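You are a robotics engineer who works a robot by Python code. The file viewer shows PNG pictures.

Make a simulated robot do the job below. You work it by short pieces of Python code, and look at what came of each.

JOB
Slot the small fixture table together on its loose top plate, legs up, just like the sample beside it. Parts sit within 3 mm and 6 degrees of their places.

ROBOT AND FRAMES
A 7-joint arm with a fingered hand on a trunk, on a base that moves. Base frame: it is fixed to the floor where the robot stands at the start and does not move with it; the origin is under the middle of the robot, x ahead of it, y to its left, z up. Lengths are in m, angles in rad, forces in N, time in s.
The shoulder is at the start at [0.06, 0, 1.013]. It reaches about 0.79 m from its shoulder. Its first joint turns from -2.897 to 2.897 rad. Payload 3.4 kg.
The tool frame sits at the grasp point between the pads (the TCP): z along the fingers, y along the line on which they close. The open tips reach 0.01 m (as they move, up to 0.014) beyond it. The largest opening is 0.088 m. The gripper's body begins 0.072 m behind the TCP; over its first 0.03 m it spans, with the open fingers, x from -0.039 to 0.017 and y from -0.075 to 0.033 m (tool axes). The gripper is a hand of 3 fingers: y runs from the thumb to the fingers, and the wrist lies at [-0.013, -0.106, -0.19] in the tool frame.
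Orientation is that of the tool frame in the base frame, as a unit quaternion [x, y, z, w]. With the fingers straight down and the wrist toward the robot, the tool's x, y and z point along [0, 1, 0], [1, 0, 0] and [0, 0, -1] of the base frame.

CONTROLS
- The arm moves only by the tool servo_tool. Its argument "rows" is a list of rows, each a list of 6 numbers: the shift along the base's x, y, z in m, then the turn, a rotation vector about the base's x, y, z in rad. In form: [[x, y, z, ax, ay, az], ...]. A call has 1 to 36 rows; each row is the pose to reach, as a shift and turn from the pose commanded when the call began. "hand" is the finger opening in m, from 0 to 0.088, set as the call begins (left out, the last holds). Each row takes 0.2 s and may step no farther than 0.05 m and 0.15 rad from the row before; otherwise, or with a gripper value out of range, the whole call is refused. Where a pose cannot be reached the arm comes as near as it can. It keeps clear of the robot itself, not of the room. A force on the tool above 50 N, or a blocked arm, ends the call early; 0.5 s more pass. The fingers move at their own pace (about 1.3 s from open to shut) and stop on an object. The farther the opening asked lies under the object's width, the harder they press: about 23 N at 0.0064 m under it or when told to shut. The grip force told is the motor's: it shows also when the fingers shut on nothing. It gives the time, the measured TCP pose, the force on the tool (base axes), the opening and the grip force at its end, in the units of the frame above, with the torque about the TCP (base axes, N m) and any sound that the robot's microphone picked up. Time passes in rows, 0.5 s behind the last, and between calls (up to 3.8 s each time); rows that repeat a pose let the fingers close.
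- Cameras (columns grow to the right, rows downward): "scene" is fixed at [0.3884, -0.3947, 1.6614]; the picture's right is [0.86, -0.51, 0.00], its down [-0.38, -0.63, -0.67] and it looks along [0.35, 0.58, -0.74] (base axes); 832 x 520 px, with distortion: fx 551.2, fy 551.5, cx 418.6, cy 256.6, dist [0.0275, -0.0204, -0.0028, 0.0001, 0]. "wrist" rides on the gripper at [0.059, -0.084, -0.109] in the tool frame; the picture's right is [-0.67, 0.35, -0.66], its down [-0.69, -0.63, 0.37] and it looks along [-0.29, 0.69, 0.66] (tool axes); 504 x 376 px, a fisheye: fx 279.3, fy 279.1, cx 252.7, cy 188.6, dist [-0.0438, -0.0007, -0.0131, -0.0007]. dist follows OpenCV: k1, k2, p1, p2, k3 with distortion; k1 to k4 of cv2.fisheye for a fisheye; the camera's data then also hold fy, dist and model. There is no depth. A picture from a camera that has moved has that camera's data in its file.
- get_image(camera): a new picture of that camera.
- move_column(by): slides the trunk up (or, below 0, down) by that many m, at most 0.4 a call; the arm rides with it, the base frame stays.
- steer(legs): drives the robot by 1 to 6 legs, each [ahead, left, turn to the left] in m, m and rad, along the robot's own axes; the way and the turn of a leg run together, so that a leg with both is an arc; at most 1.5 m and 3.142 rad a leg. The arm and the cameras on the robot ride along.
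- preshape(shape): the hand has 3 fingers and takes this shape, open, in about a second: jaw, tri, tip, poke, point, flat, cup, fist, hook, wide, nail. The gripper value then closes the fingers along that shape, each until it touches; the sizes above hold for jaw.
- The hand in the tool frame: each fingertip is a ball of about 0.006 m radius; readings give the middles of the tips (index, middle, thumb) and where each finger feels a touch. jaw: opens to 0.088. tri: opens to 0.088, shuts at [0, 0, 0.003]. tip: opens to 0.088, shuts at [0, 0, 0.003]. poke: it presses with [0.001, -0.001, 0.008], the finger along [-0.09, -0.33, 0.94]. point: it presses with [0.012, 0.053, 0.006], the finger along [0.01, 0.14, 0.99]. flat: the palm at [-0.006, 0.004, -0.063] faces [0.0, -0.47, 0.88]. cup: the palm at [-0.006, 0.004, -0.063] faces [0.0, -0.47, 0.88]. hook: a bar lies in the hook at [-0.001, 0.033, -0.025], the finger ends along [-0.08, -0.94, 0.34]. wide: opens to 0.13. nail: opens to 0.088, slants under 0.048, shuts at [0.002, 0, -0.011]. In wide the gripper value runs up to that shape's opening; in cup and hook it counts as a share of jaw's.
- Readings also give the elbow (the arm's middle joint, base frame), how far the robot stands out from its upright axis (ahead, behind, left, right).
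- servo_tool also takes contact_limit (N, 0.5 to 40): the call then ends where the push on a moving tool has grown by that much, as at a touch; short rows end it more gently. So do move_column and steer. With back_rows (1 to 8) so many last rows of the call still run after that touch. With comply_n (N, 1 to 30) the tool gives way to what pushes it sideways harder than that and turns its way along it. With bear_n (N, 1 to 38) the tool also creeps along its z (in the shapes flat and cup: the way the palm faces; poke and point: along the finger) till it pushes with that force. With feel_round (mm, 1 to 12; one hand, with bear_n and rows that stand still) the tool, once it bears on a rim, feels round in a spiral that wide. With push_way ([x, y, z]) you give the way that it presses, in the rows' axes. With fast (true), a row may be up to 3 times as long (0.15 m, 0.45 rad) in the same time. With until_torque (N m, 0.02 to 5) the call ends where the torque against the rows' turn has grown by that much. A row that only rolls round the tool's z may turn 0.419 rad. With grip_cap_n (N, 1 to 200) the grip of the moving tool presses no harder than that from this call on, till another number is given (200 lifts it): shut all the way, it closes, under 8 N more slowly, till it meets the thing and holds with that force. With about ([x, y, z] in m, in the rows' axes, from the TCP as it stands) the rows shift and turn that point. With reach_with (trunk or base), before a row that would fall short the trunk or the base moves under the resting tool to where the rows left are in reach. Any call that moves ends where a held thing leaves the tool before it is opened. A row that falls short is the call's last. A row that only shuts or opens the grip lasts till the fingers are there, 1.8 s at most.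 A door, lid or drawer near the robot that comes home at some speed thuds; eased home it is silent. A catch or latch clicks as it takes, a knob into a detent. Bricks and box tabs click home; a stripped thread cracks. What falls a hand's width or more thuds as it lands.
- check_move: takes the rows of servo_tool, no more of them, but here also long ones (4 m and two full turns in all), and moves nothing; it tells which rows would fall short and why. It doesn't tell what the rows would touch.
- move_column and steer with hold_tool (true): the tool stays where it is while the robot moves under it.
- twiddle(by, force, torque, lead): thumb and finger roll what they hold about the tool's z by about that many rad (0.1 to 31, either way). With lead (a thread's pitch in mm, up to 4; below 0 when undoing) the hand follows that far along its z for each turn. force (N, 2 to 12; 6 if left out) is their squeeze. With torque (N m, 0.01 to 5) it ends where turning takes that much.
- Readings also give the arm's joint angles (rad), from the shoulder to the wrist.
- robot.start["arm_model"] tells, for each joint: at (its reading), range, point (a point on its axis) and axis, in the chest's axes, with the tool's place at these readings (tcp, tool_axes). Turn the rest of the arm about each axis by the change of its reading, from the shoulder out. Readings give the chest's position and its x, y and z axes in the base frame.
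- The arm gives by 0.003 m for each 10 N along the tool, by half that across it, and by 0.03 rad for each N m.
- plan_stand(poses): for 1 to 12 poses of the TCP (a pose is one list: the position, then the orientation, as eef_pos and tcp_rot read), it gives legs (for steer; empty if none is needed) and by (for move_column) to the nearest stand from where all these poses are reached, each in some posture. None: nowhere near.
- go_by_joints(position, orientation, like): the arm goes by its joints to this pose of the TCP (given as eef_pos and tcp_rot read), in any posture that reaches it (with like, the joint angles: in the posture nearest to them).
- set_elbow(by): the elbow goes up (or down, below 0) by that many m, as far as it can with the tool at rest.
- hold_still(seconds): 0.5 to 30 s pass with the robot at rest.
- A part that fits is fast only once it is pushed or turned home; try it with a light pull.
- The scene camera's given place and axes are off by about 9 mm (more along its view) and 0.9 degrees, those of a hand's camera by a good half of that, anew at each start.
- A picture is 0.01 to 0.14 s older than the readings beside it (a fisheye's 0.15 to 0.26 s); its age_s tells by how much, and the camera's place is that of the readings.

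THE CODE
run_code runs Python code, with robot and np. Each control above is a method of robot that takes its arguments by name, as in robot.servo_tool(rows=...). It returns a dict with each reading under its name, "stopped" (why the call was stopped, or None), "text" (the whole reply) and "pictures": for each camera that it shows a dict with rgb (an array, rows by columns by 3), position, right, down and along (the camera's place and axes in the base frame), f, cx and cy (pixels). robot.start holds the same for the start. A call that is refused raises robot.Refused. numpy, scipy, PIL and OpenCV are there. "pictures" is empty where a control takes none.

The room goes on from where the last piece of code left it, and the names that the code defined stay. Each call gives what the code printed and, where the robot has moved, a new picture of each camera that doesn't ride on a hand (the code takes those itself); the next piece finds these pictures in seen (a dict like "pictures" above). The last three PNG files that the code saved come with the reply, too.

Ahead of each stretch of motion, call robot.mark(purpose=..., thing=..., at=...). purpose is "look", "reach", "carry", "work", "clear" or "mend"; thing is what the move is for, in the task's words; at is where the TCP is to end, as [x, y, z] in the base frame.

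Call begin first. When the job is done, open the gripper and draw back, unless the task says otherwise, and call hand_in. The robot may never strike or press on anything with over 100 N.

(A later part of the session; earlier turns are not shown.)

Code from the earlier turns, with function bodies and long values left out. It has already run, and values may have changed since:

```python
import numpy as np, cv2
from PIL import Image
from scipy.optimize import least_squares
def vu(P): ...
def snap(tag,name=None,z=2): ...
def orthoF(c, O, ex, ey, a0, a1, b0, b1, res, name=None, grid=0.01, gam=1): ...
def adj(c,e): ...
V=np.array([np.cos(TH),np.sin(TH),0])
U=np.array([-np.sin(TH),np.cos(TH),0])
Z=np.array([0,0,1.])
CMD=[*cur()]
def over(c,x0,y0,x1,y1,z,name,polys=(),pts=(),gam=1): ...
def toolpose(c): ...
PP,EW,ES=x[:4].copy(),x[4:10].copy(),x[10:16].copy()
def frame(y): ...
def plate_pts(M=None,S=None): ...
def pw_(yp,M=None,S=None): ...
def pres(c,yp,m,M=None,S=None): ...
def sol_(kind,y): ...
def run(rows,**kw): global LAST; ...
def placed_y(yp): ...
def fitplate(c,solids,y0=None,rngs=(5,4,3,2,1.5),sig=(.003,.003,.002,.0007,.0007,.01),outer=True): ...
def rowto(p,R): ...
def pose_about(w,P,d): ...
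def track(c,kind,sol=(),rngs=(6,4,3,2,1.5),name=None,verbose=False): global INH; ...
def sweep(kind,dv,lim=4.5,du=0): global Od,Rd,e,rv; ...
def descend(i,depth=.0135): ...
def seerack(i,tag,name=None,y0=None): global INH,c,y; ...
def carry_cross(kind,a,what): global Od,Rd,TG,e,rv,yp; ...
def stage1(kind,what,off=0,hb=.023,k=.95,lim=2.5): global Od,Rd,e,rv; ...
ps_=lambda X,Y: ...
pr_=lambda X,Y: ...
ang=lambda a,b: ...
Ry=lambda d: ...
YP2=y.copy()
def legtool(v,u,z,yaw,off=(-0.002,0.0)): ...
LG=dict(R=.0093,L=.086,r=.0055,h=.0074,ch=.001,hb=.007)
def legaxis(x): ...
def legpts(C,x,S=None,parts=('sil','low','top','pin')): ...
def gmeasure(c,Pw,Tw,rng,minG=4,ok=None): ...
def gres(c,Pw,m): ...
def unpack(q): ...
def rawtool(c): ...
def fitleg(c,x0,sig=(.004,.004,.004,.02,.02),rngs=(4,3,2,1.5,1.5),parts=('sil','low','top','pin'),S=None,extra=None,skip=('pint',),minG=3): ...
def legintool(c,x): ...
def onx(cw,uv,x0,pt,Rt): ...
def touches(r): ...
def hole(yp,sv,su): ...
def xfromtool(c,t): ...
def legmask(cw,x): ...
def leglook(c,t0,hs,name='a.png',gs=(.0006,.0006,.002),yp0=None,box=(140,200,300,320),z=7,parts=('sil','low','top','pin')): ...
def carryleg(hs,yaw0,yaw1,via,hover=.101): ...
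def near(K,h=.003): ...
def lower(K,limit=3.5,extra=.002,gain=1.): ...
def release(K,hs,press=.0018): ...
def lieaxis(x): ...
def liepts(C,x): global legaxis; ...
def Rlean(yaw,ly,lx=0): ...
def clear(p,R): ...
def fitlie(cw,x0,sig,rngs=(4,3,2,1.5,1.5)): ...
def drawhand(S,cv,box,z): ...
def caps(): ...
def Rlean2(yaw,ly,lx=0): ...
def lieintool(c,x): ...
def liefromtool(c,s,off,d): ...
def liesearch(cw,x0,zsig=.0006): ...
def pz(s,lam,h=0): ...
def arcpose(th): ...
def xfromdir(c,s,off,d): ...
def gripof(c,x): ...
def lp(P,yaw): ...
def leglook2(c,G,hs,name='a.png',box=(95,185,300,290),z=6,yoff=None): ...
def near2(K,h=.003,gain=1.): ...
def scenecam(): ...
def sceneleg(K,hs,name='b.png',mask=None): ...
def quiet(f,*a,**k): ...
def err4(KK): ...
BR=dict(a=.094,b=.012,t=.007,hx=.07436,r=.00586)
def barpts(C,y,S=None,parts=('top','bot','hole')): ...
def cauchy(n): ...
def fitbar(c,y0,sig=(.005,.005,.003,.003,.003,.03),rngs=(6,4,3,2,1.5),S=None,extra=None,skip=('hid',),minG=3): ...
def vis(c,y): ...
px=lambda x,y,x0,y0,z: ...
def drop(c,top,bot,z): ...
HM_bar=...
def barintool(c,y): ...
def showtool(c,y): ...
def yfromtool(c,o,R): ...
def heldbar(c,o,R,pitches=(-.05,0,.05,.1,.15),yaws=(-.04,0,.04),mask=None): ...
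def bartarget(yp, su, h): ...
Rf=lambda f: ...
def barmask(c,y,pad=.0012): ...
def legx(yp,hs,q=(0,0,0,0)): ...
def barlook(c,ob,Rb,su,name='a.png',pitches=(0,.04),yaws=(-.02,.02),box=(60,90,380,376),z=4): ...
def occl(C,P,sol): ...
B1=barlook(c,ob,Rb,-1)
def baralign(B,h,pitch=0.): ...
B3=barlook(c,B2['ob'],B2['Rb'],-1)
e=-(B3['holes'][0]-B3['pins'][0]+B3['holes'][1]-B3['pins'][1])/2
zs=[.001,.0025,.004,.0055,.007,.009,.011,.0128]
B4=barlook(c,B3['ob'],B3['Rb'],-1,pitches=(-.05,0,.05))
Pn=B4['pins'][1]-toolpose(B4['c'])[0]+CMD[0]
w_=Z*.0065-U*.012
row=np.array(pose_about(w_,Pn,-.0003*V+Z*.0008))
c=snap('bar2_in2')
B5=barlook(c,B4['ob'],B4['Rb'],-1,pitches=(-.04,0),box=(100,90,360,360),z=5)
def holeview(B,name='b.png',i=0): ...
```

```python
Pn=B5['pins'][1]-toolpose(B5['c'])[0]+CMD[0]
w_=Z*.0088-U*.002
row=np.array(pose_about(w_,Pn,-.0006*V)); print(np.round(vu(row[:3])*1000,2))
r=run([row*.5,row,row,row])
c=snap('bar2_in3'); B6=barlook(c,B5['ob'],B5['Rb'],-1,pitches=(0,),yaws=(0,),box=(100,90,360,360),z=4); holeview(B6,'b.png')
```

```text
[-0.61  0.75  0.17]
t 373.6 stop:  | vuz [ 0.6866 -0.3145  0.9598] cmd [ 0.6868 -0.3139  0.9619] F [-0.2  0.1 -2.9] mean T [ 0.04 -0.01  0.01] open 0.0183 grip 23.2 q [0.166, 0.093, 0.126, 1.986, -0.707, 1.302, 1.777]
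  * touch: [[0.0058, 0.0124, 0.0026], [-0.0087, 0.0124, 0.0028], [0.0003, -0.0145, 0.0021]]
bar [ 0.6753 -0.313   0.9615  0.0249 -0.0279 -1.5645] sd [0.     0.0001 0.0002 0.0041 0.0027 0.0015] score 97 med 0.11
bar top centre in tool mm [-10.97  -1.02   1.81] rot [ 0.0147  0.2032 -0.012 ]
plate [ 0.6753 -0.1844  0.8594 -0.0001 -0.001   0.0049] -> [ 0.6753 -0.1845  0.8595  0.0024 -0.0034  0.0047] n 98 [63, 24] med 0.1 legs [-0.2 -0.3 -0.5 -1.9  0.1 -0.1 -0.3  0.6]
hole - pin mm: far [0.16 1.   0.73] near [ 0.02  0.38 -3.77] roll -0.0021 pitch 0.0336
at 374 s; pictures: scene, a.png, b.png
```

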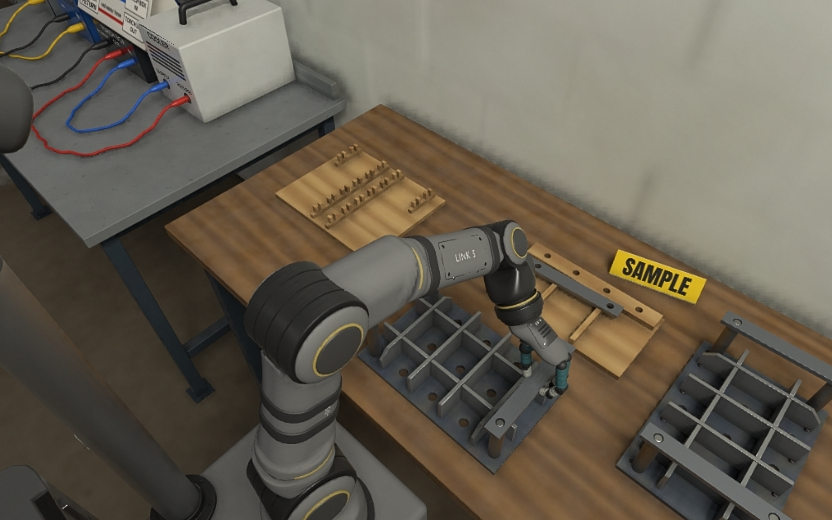

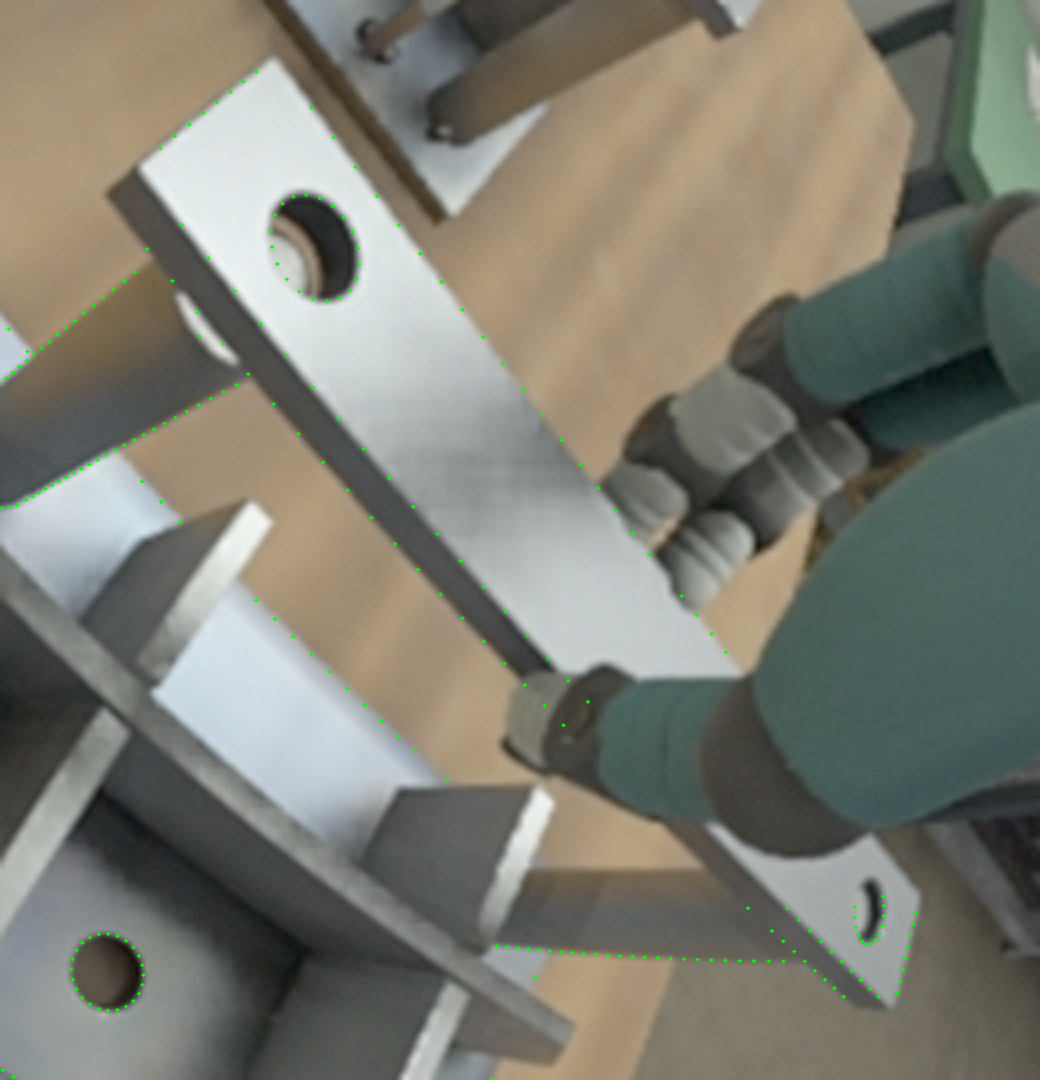

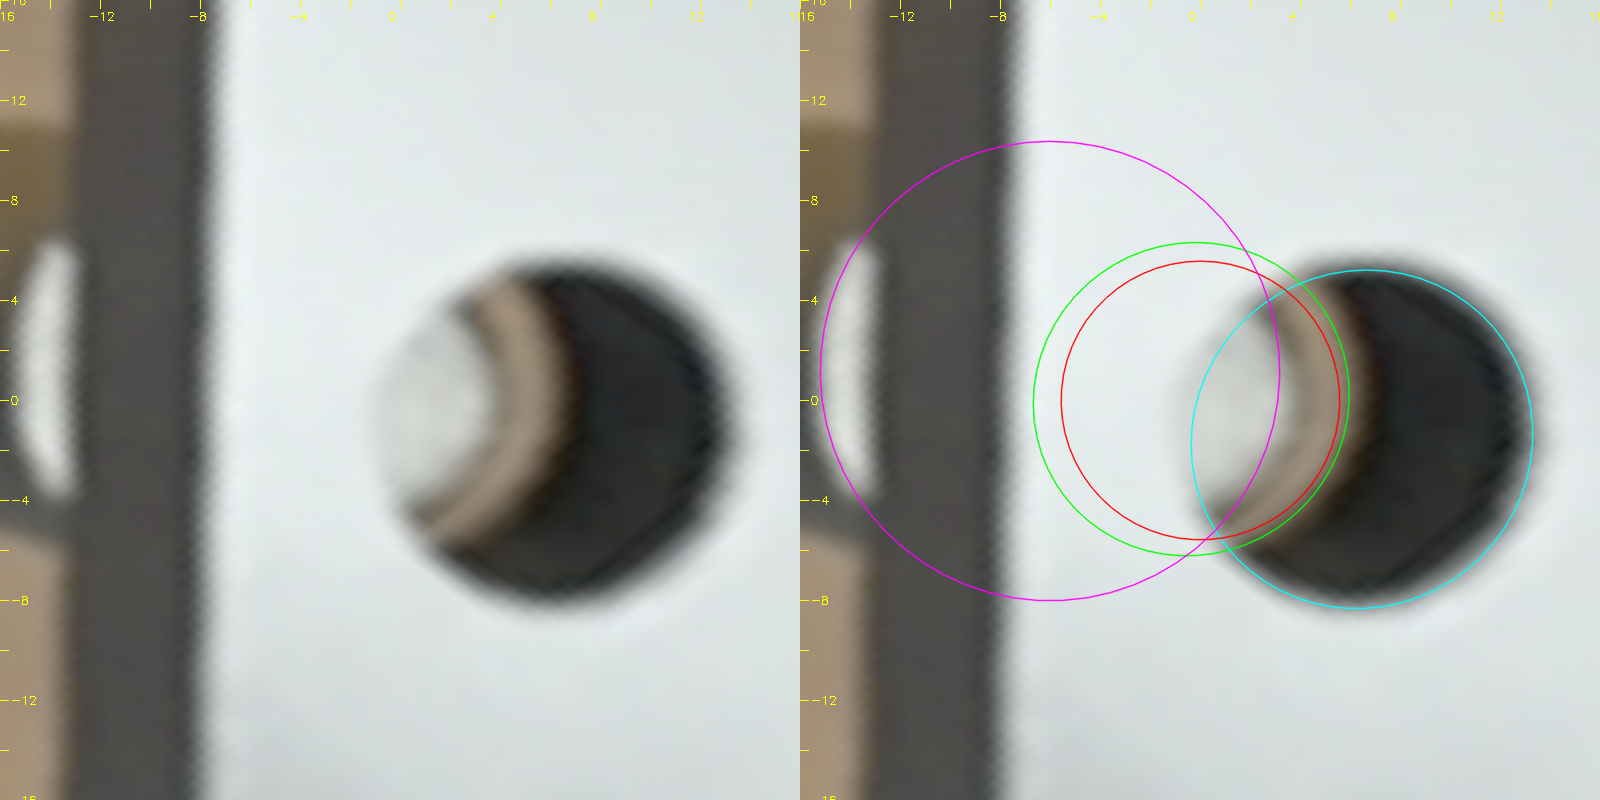

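```python
Pn=B6['pins'][1]-toolpose(B6['c'])[0]+CMD[0]
rows=[pose_about(Z*.0055+U*p_,Pn,-Z*z_) for p_,z_ in((0,0),(.004,.0001),(.010,.0004),(.017,.0008),(.024,.0014),(.030,.0022),(.032,.0034))]
r=run(rows,contact_limit=5)
c=snap('bar2_in4'); B7=barlook(c,B6['ob'],B6['Rb'],-1,pitches=(0,.03),yaws=(0,),box=(100,90,360,360),z=4); holeview(B7,'b.png')
```

```text
t 375.5 stop: stopped in row 7: the force on the tool changed by as much as was aske | vuz [ 0.6863 -0.3131  0.9577] cmd [ 0.687  -0.3134  0.9577] F [ 0.2  0.6 -1.3]  T [ 0.01 -0.03  0.  ] open 0.0189 grip 23.7 q [0.162, 0.117, 0.127, 1.965, -0.707, 1.326, 1.765]
  * touch: [[0.0028, 0.0119, 0.003], [-0.0102, 0.0111, 0.0032], [0.0018, -0.0143, 0.0018]]
bar [ 0.675  -0.3166  0.9541 -0.0624 -0.0203 -1.6292] sd [0.0001 0.0003 0.0003 0.0101 0.0068 0.0038] score 35 med 0.24
bar top centre in tool mm [-10.09   2.78   6.67] rot [-0.0275  0.1707  0.0573]
plate [ 0.6756 -0.1854  0.8581 -0.     -0.001  -0.0013] -> [ 0.6761 -0.1853  0.8581  0.0006  0.0029 -0.0083] n 101 [62, 18] med 0.14 legs [ 0.1 -0.7  1.6 -1.9 -0.1  0.2 -0.4  1. ]
hole - pin mm: far [-0.83 -5.78 -9.46] near [-0.16  0.64 -6.17] roll -0.053 pitch -0.025
at 376 s; pictures: scene, a.png, b.png
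```

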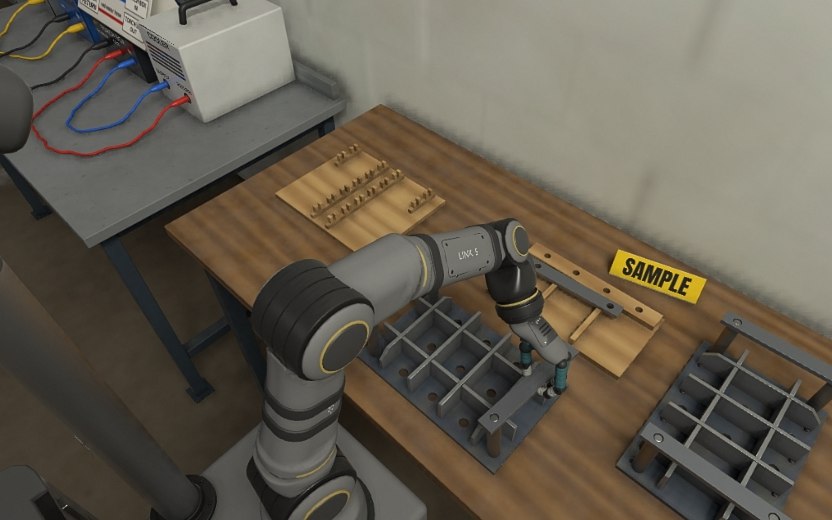

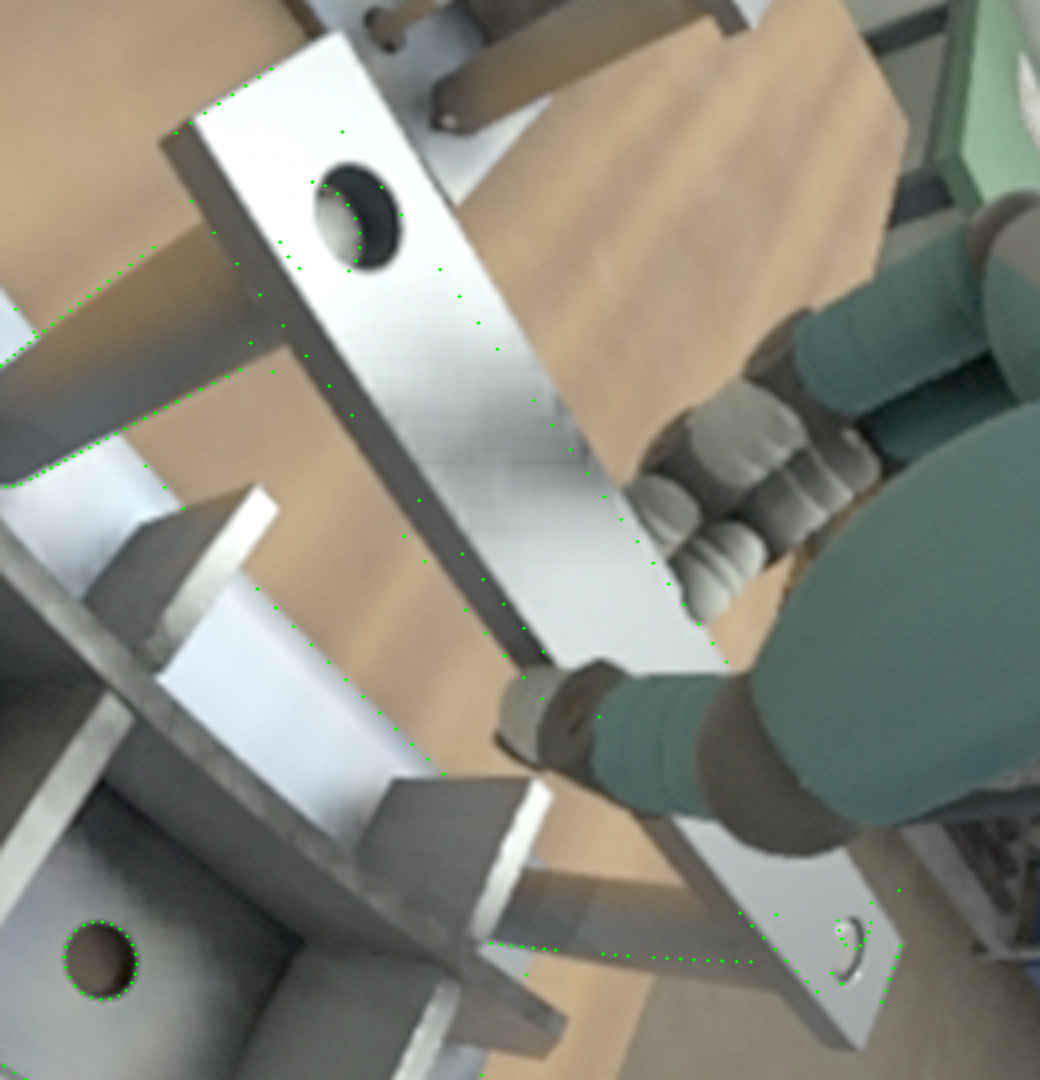

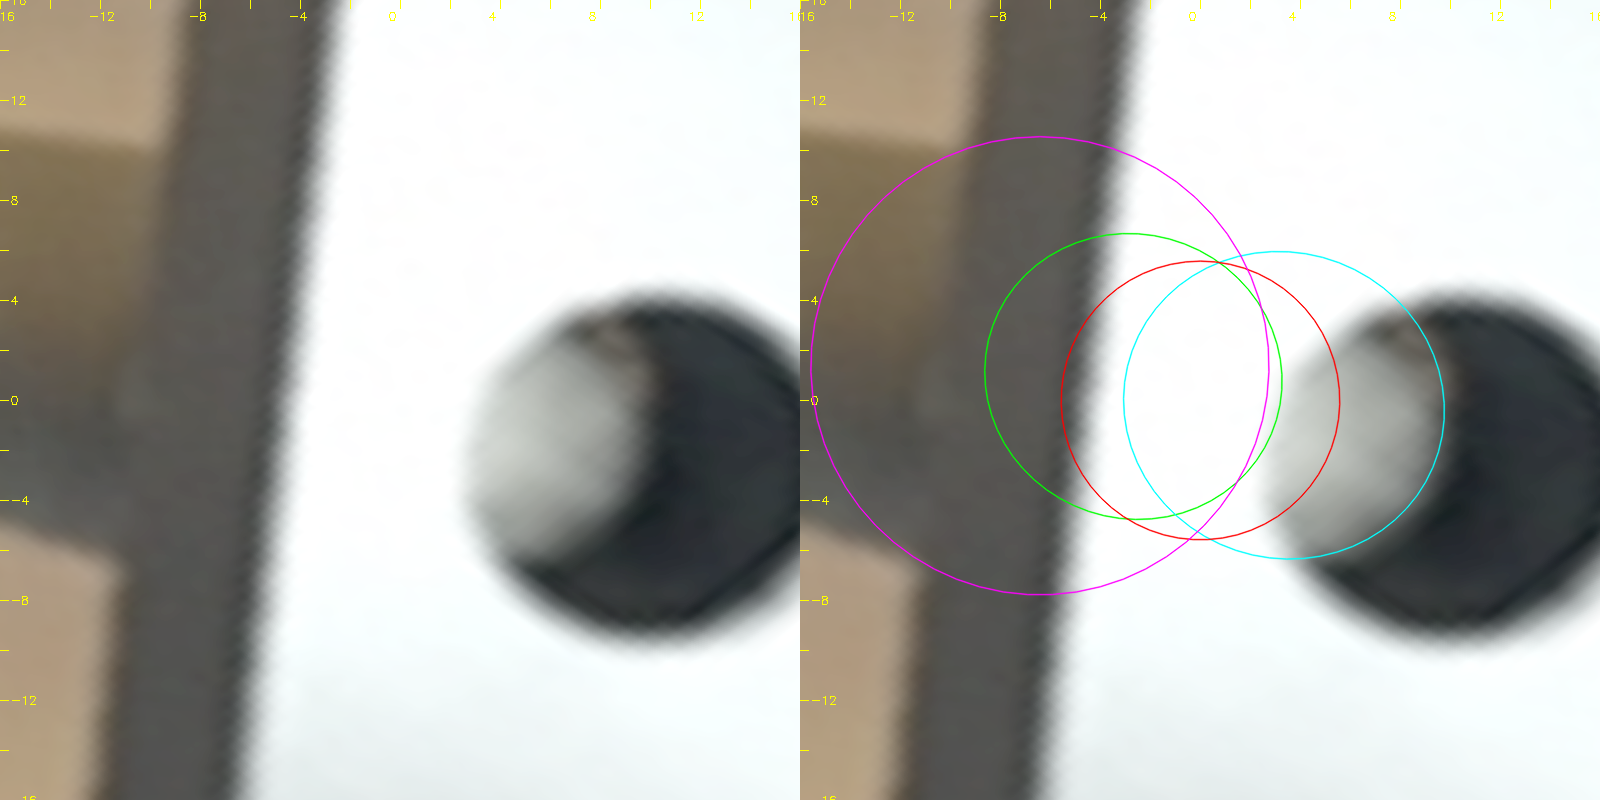

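```python
def barlook(c,ob,Rb,su,name='a.png',pitches=(0,.04),yaws=(-.02,.02),box=(60,90,380,376),z=4,q0=None,ts=.03):
    cw,y,m,ob,Rb=heldbar(c,ob,Rb,pitches=pitches,yaws=yaws); bm=barmask(cw,y); C=cw['position']
    HS=[(1,su),(-1,su)]; sol=[sol_(k,yy) for k,yy in placed_y(YP2)]
    q0=np.zeros(8) if q0 is None else np.array(q0,float)
    cp=dict(cw,mask=HM_bar+bm+[legmask(cw,legx(YP2,h,q0[4*i:4*i+4])) for i,h in enumerate(HS)])
    yp,sdp,mp,medp=fitplate(cp,sol,YP2,rngs=(6,5,4,3,2,1.5),sig=(.004,.004,.002,.0007,.0007,.01))
    cl=dict(cw,mask=HM_bar+bm); yp0=yp.copy(); X=np.r_[yp,q0]; wt=np.where(plate_pts()[2][mp['idx']]=='out',.3,1.)
    for rng in(4,3,2,1.5):
        ms=[]
        for i,h in enumerate(HS):
            P,T,Kk=legpts(C,legx(X[:6],h,X[6+4*i:10+4*i])); ms.append(gmeasure(cl,P,T,rng,3,ok=~np.isin(Kk,('pint',))&~occl(C,P,sol)))
        n=len(mp['idx'])+sum(len(q['idx']) for q in ms)
        f=lambda X:np.r_[pres(cp,X[:6],mp)*wt/.4,np.concatenate([gres(cl,legpts(C,legx(X[:6],h,X[6+4*i:10+4*i]))[0],ms[i])/.3 for i,h in enumerate(HS)]),(X[:6]-[*YP2[:3],0,-.001,YP2[5]])/[.004,.004,.002,.004,.004,.01],(X[6:]-q0)/([.0003,.0003,ts,ts]*2)]
        s=least_squares(f,X,x_scale=.001,loss=cauchy(n)); X=s.x
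    yp=X[:6]; pins=[]; O,R=frame(y); holes=[O+R@[sx*BR['hx'],0,-BR['t']] for sx in(1,-1)]
    for i,h in enumerate(HS):
        Ol,al=legaxis(legx(yp,h,X[6+4*i:10+4*i])); pins.append(Ol+al*(LG['L']+LG['h']))
    up=[hole(yp,*h)+frame(yp)[1][:,2]*(LG['L']+LG['h']) for h in HS]
    print('plate',np.round(yp0,4),'->',np.round(yp,4),'n',len(mp['idx']),[len(q['idx']) for q in ms],'med',np.round(np.median(np.abs(s.fun[:n]))*.3,2),'legs',np.round(X[6:]*1000,1))
    print('hole - pin mm: far',np.round(vu(holes[0]-pins[0])*1000,2),'near',np.round(vu(holes[1]-pins[1])*1000,2),'roll',round(R[2,1],4),'pitch',round(R[2,0],4))
    print('hole - upright pin mm: far',np.round(vu(holes[0]-up[0])*1000,2),'near',np.round(vu(holes[1]-up[1])*1000,2))
    if name: over(cw,*box,z,name,pts=[barpts(C,y)[0][m['idx']],pw_(yp)[0][mp['idx']]]+[legpts(C,legx(yp,h,X[6+4*i:10+4*i]))[0][ms[i]['idx']] for i,h in enumerate(HS)],gam=.6)
    return dict(y=y,ob=ob,Rb=Rb,yp=yp,pins=pins,holes=holes,c=c,up=up,q=X[6:])
B7=barlook(c,B6['ob'],B6['Rb'],-1,pitches=(.02,.05),yaws=(.05,.08,.11),q0=[0,0,0,-.05,0,0,0,.06]); holeview(B7,'b.png')
S=scenecam(); _=over(S,465,320,600,480,7,'c.png',gam=.7)
```

```text
bar [ 0.6747 -0.3113  0.9593 -0.0215 -0.082  -1.6555] sd [0.0001 0.0002 0.0002 0.0043 0.0026 0.0017] score 102 med 0.13
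bar top centre in tool mm [-11.46  -2.39   1.53] rot [-0.0376  0.235   0.0858]
plate [ 0.6756 -0.1854  0.8581 -0.     -0.001  -0.0013] -> [ 0.6757 -0.1854  0.858  -0.002  -0.0022 -0.0022] n 101 [61, 22] med 0.09 legs [ -0.2  -0.7 -12.3 -68.5   0.   -0.1  -8.2  83.7]
hole - pin mm: far [0.87 3.31 0.34] near [ 0.88  0.28 -5.27] roll -0.0634 pitch 0.0408
hole - upright pin mm: far [-0.52 -3.94  0.12] near [ 0.12  8.24 -5.63]
at 376 s; pictures: a.png, b.png, c.png
```

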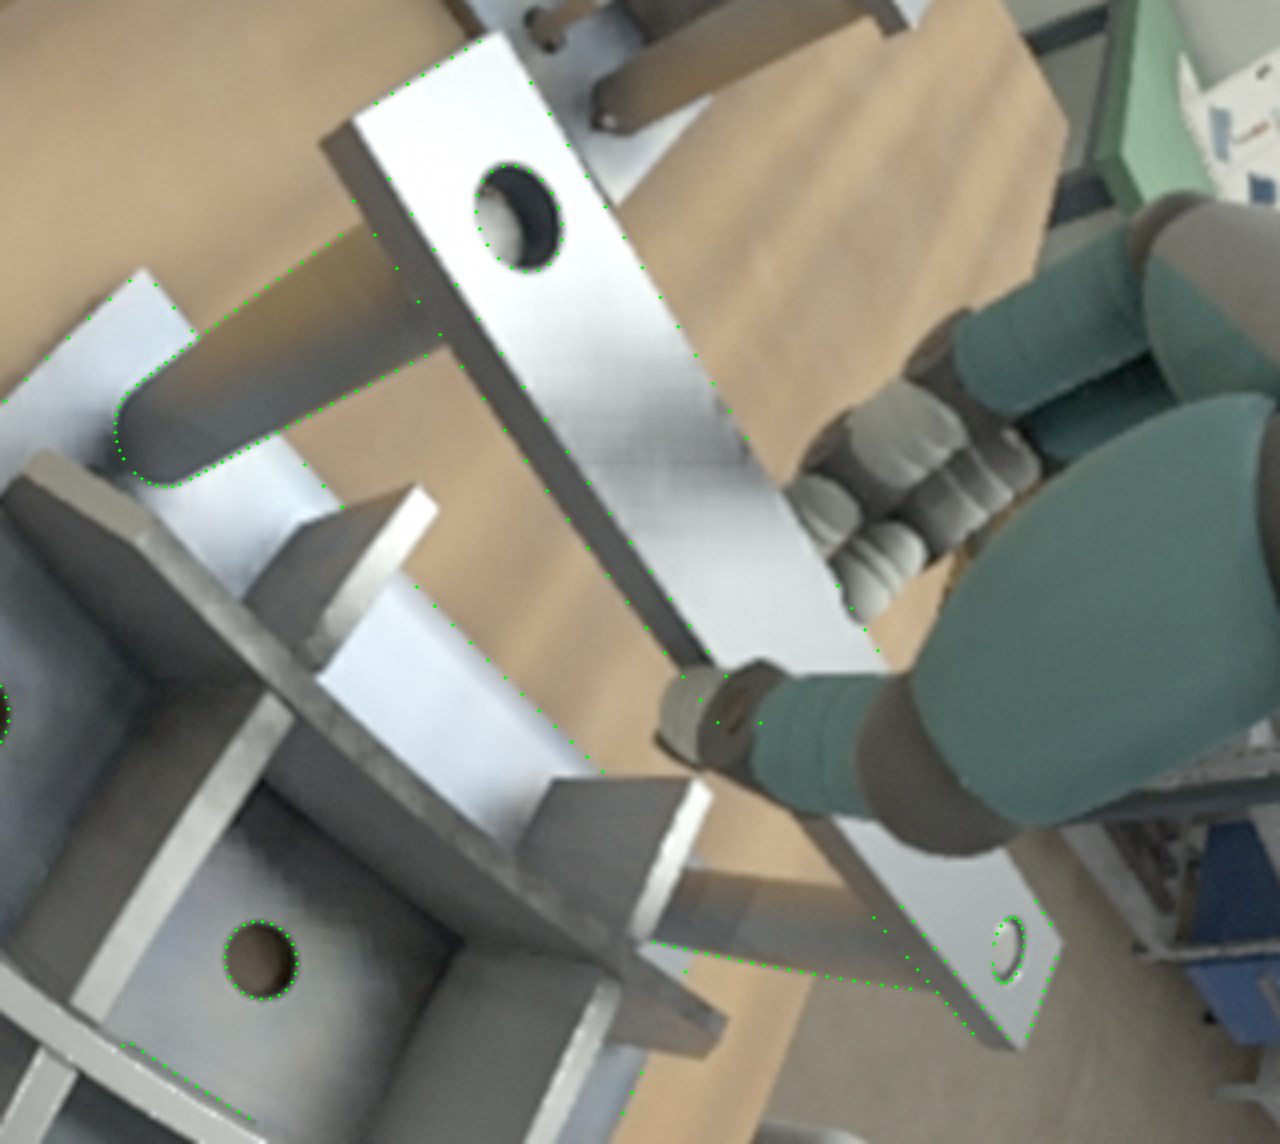

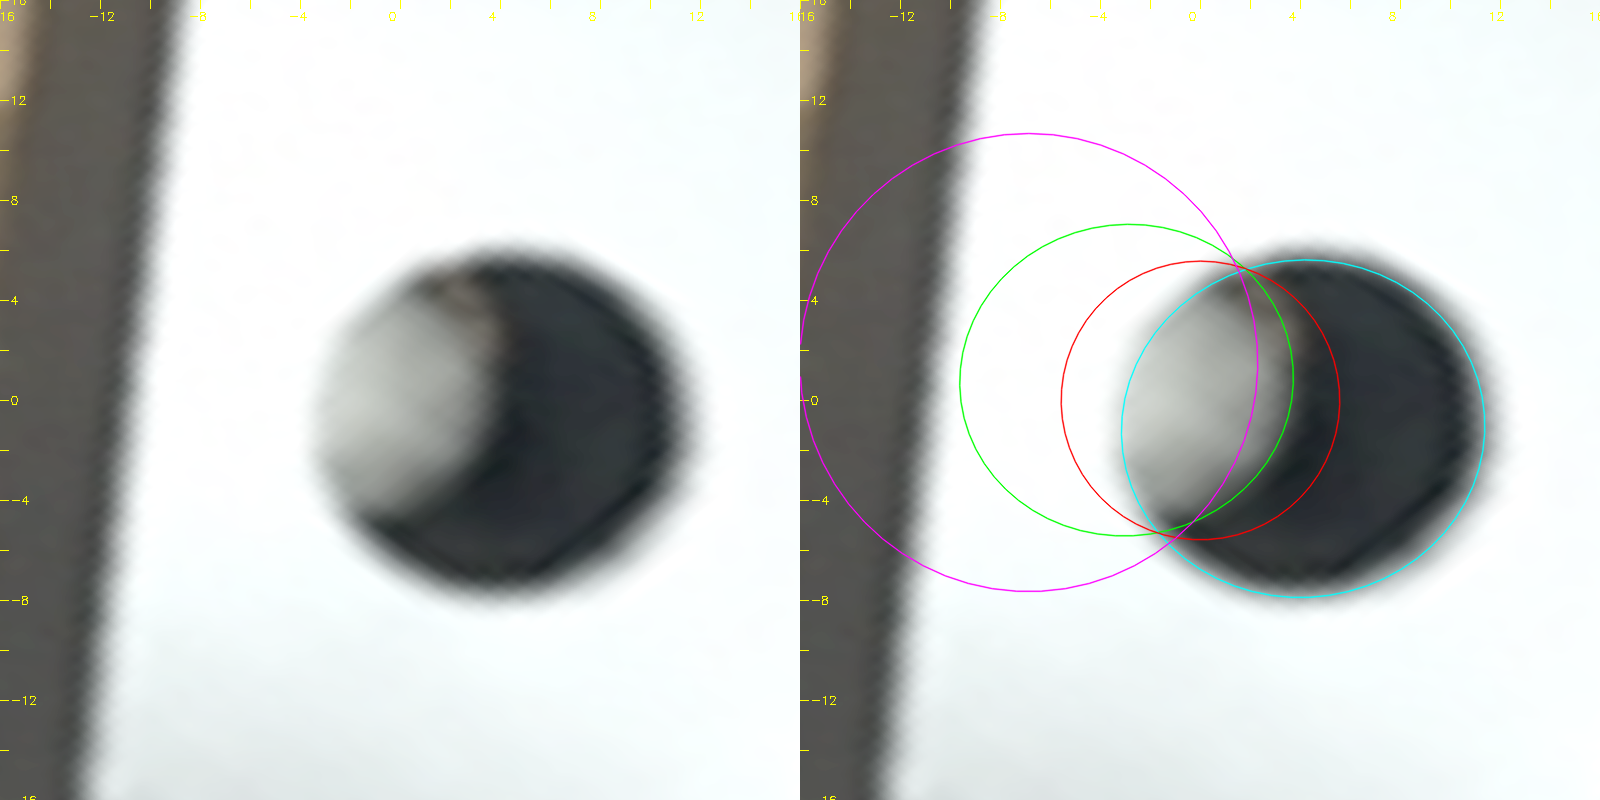

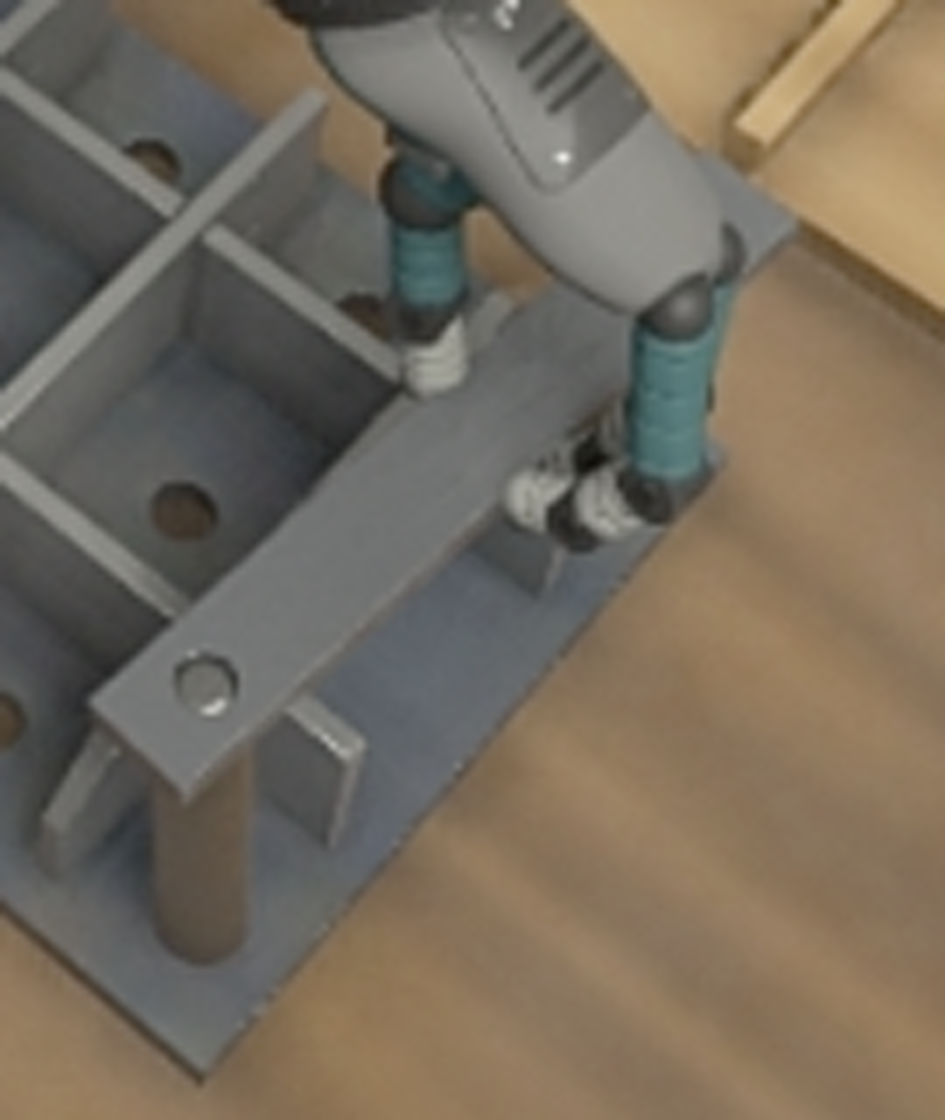

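```python
Pn=B7['holes'][1]-toolpose(B7['c'])[0]+CMD[0]
rows=[pose_about(-Z*.014*k_+U*.005*k_,Pn,-V*.0005*k_) for k_ in (.33,.66,1,1,1)]
r=run(rows,contact_limit=3)
c=snap('bar2_in5'); B8=barlook(c,B7['ob'],B7['Rb'],-1,pitches=(-.03,0),yaws=(-.03,0),q0=B7['q']*[0,0,1,1,0,0,1,1]); holeview(B8,'b.png')
```

```text
t 376.7 stop:  | vuz [ 0.6853 -0.3148  0.9589] cmd [ 0.6864 -0.3146  0.9573] F [ 0.2  0.2 -3.2] mean T [-0.01 -0.04  0.01] open 0.0188 grip 23.0 q [0.166, 0.119, 0.126, 1.96, -0.698, 1.332, 1.758]
  * touch: [[0.0029, 0.0119, 0.0031], [-0.0102, 0.0119, 0.0029], [0.0004, -0.0138, 0.0021]]
bar [ 0.6735 -0.3118  0.9599 -0.0097 -0.0563 -1.665 ] sd [0.0001 0.0002 0.0002 0.0043 0.0025 0.0018] score 104 med 0.12
bar top centre in tool mm [-11.69  -2.51   1.73] rot [-0.0207  0.2319  0.0874]
plate [ 0.6752 -0.1851  0.8585 -0.     -0.001   0.0015] -> [ 0.6753 -0.1851  0.8584 -0.0018 -0.0019  0.0003] n 101 [62, 23] med 0.07 legs [ -0.2  -0.6 -14.2 -69.6   0.   -0.   -8.7  85.1]
hole - pin mm: far [-0.23  1.87 -0.14] near [-0.21  0.36 -4.36] roll -0.04 pitch 0.0312
hole - upright pin mm: far [-1.75 -5.48 -0.38] near [-1.03  8.51 -4.73]
at 377 s; pictures: scene, a.png, b.png
```

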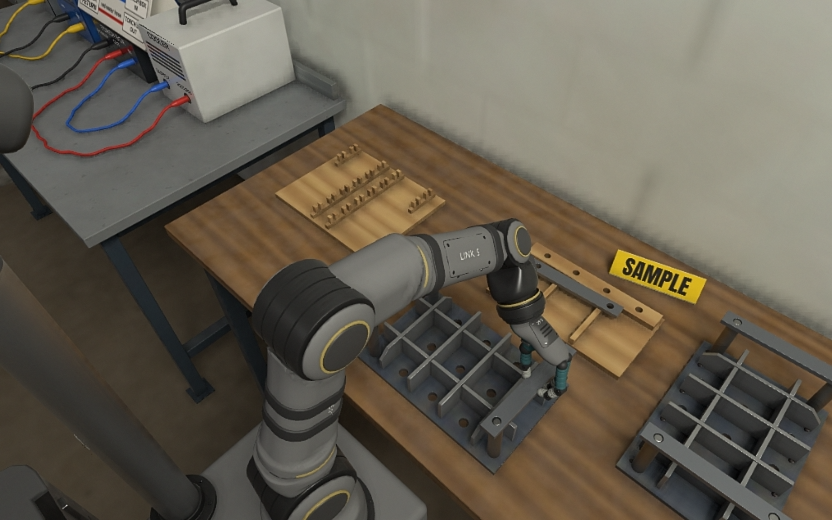

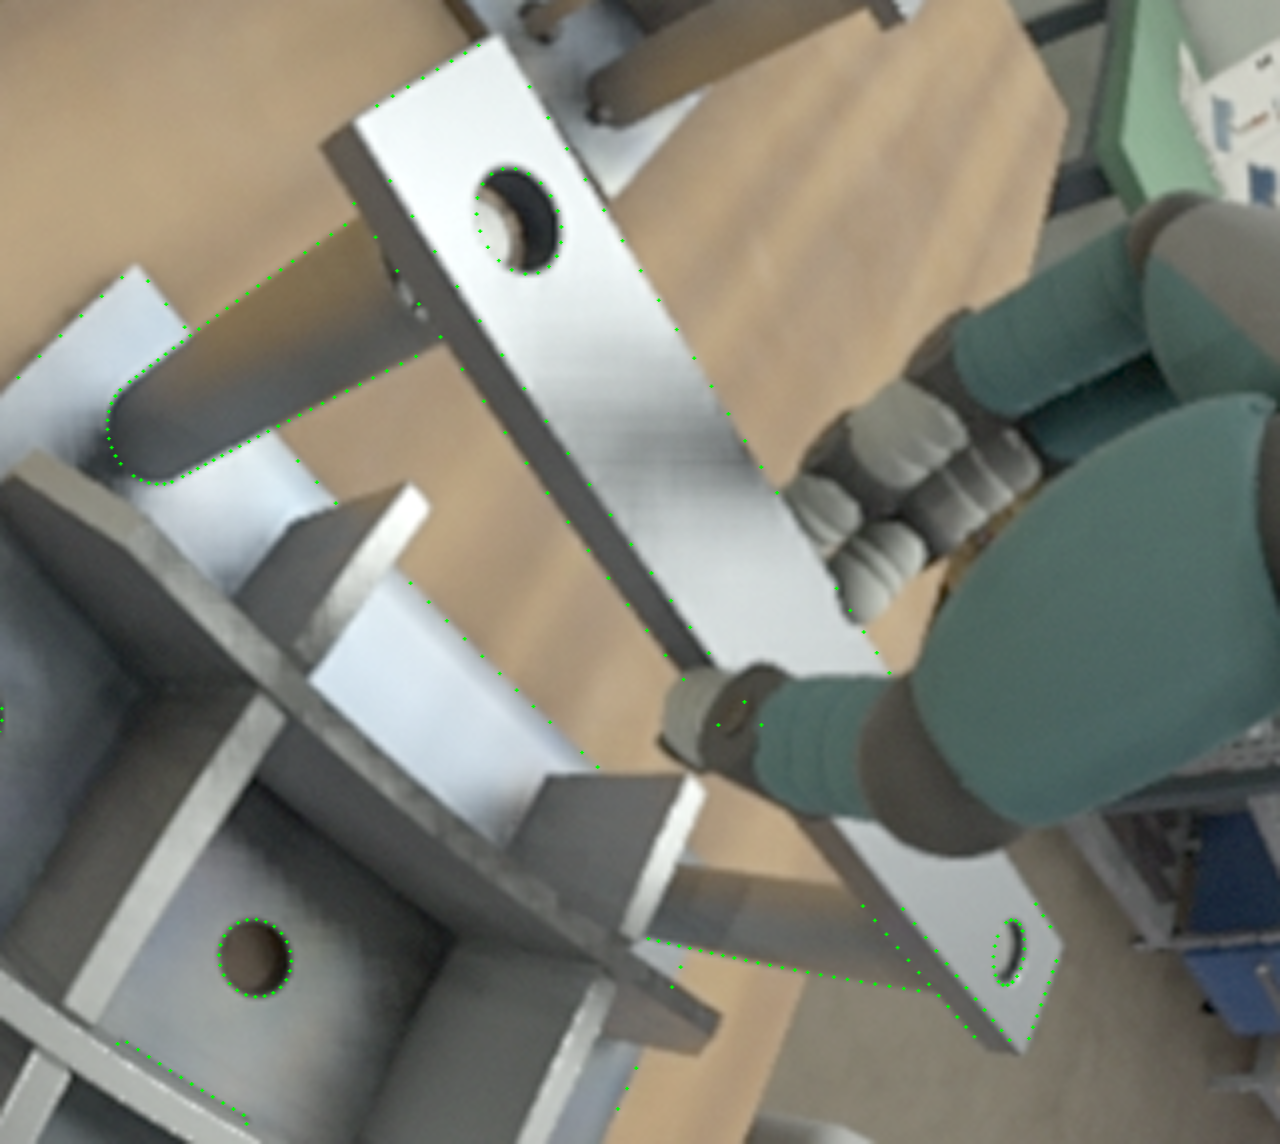

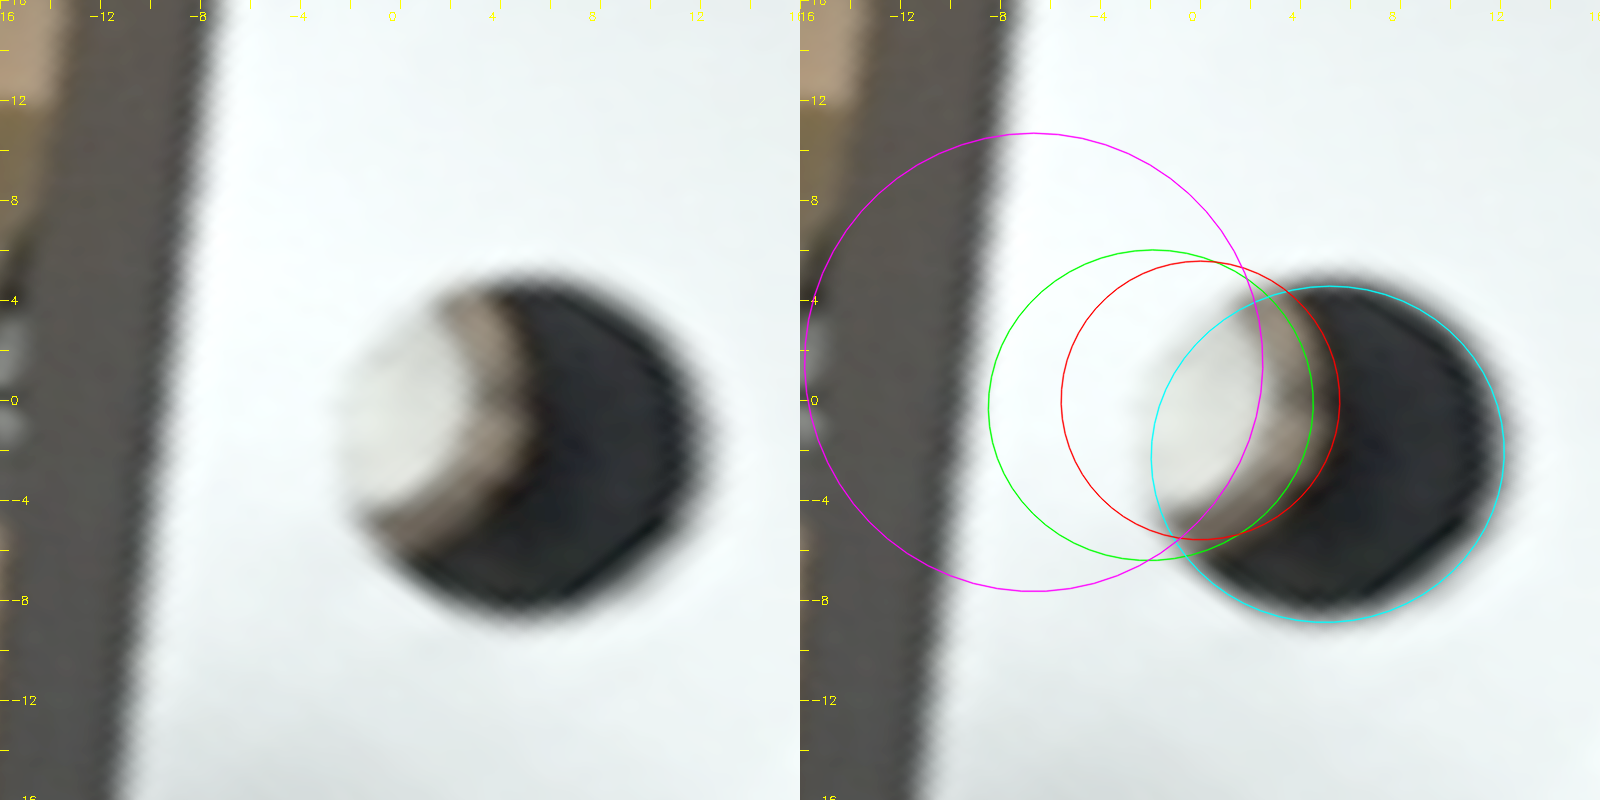

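```python
Pn=B8['holes'][1]-toolpose(B8['c'])[0]+CMD[0]
rows=[pose_about(U*p_+Z*y_,Pn,-Z*z_) for p_,y_,z_ in((.005,0,.0003),(.012,0,.0006),(.019,.002,.0008),(.026,.005,.001),(.026,.005,.001))]
r=run(rows,contact_limit=3)
c=snap('bar2_in6'); B9=barlook(c,B8['ob'],B8['Rb'],-1,pitches=(0,.03),yaws=(-.03,0),q0=B8['q']*[0,0,1,1,0,0,1,1]); holeview(B9,'b.png')
```

```text
t 378.0 stop:  | vuz [ 0.6873 -0.3142  0.9578] cmd [ 0.6867 -0.3142  0.9541] F [ 0.4 -0.2 -3.5]  T [-0.02 -0.03  0.02] open 0.0188 grip 22.8 q [0.162, 0.143, 0.126, 1.944, -0.703, 1.347, 1.751]
  * touch: [[0.003, 0.0121, 0.0028], [-0.0098, 0.0122, 0.0028], [-0.0009, -0.0135, 0.0025]]
bar [ 0.6725 -0.3135  0.9581 -0.0152 -0.0291 -1.5959] sd [0.0001 0.0002 0.0002 0.0043 0.0029 0.0016] score 100 med 0.12
bar top centre in tool mm [-12.83  -1.49   1.89] rot [-0.0088  0.2386  0.0168]
plate [ 0.6744 -0.1856  0.8583 -0.     -0.001   0.0005] -> [ 0.6744 -0.1855  0.8582 -0.0007  0.0011 -0.0007] n 99 [61, 23] med 0.09 legs [ -0.1  -0.4 -18.9 -31.6  -0.    0.   14.1  28.5]
hole - pin mm: far [ 0.12  2.09 -3.23] near [-3.15 -0.49 -4.77] roll -0.028 pitch 0.0092
hole - upright pin mm: far [-1.85 -1.33 -3.3 ] near [-1.8   2.29 -4.82]
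at 378 s; pictures: scene, a.png, b.png
```

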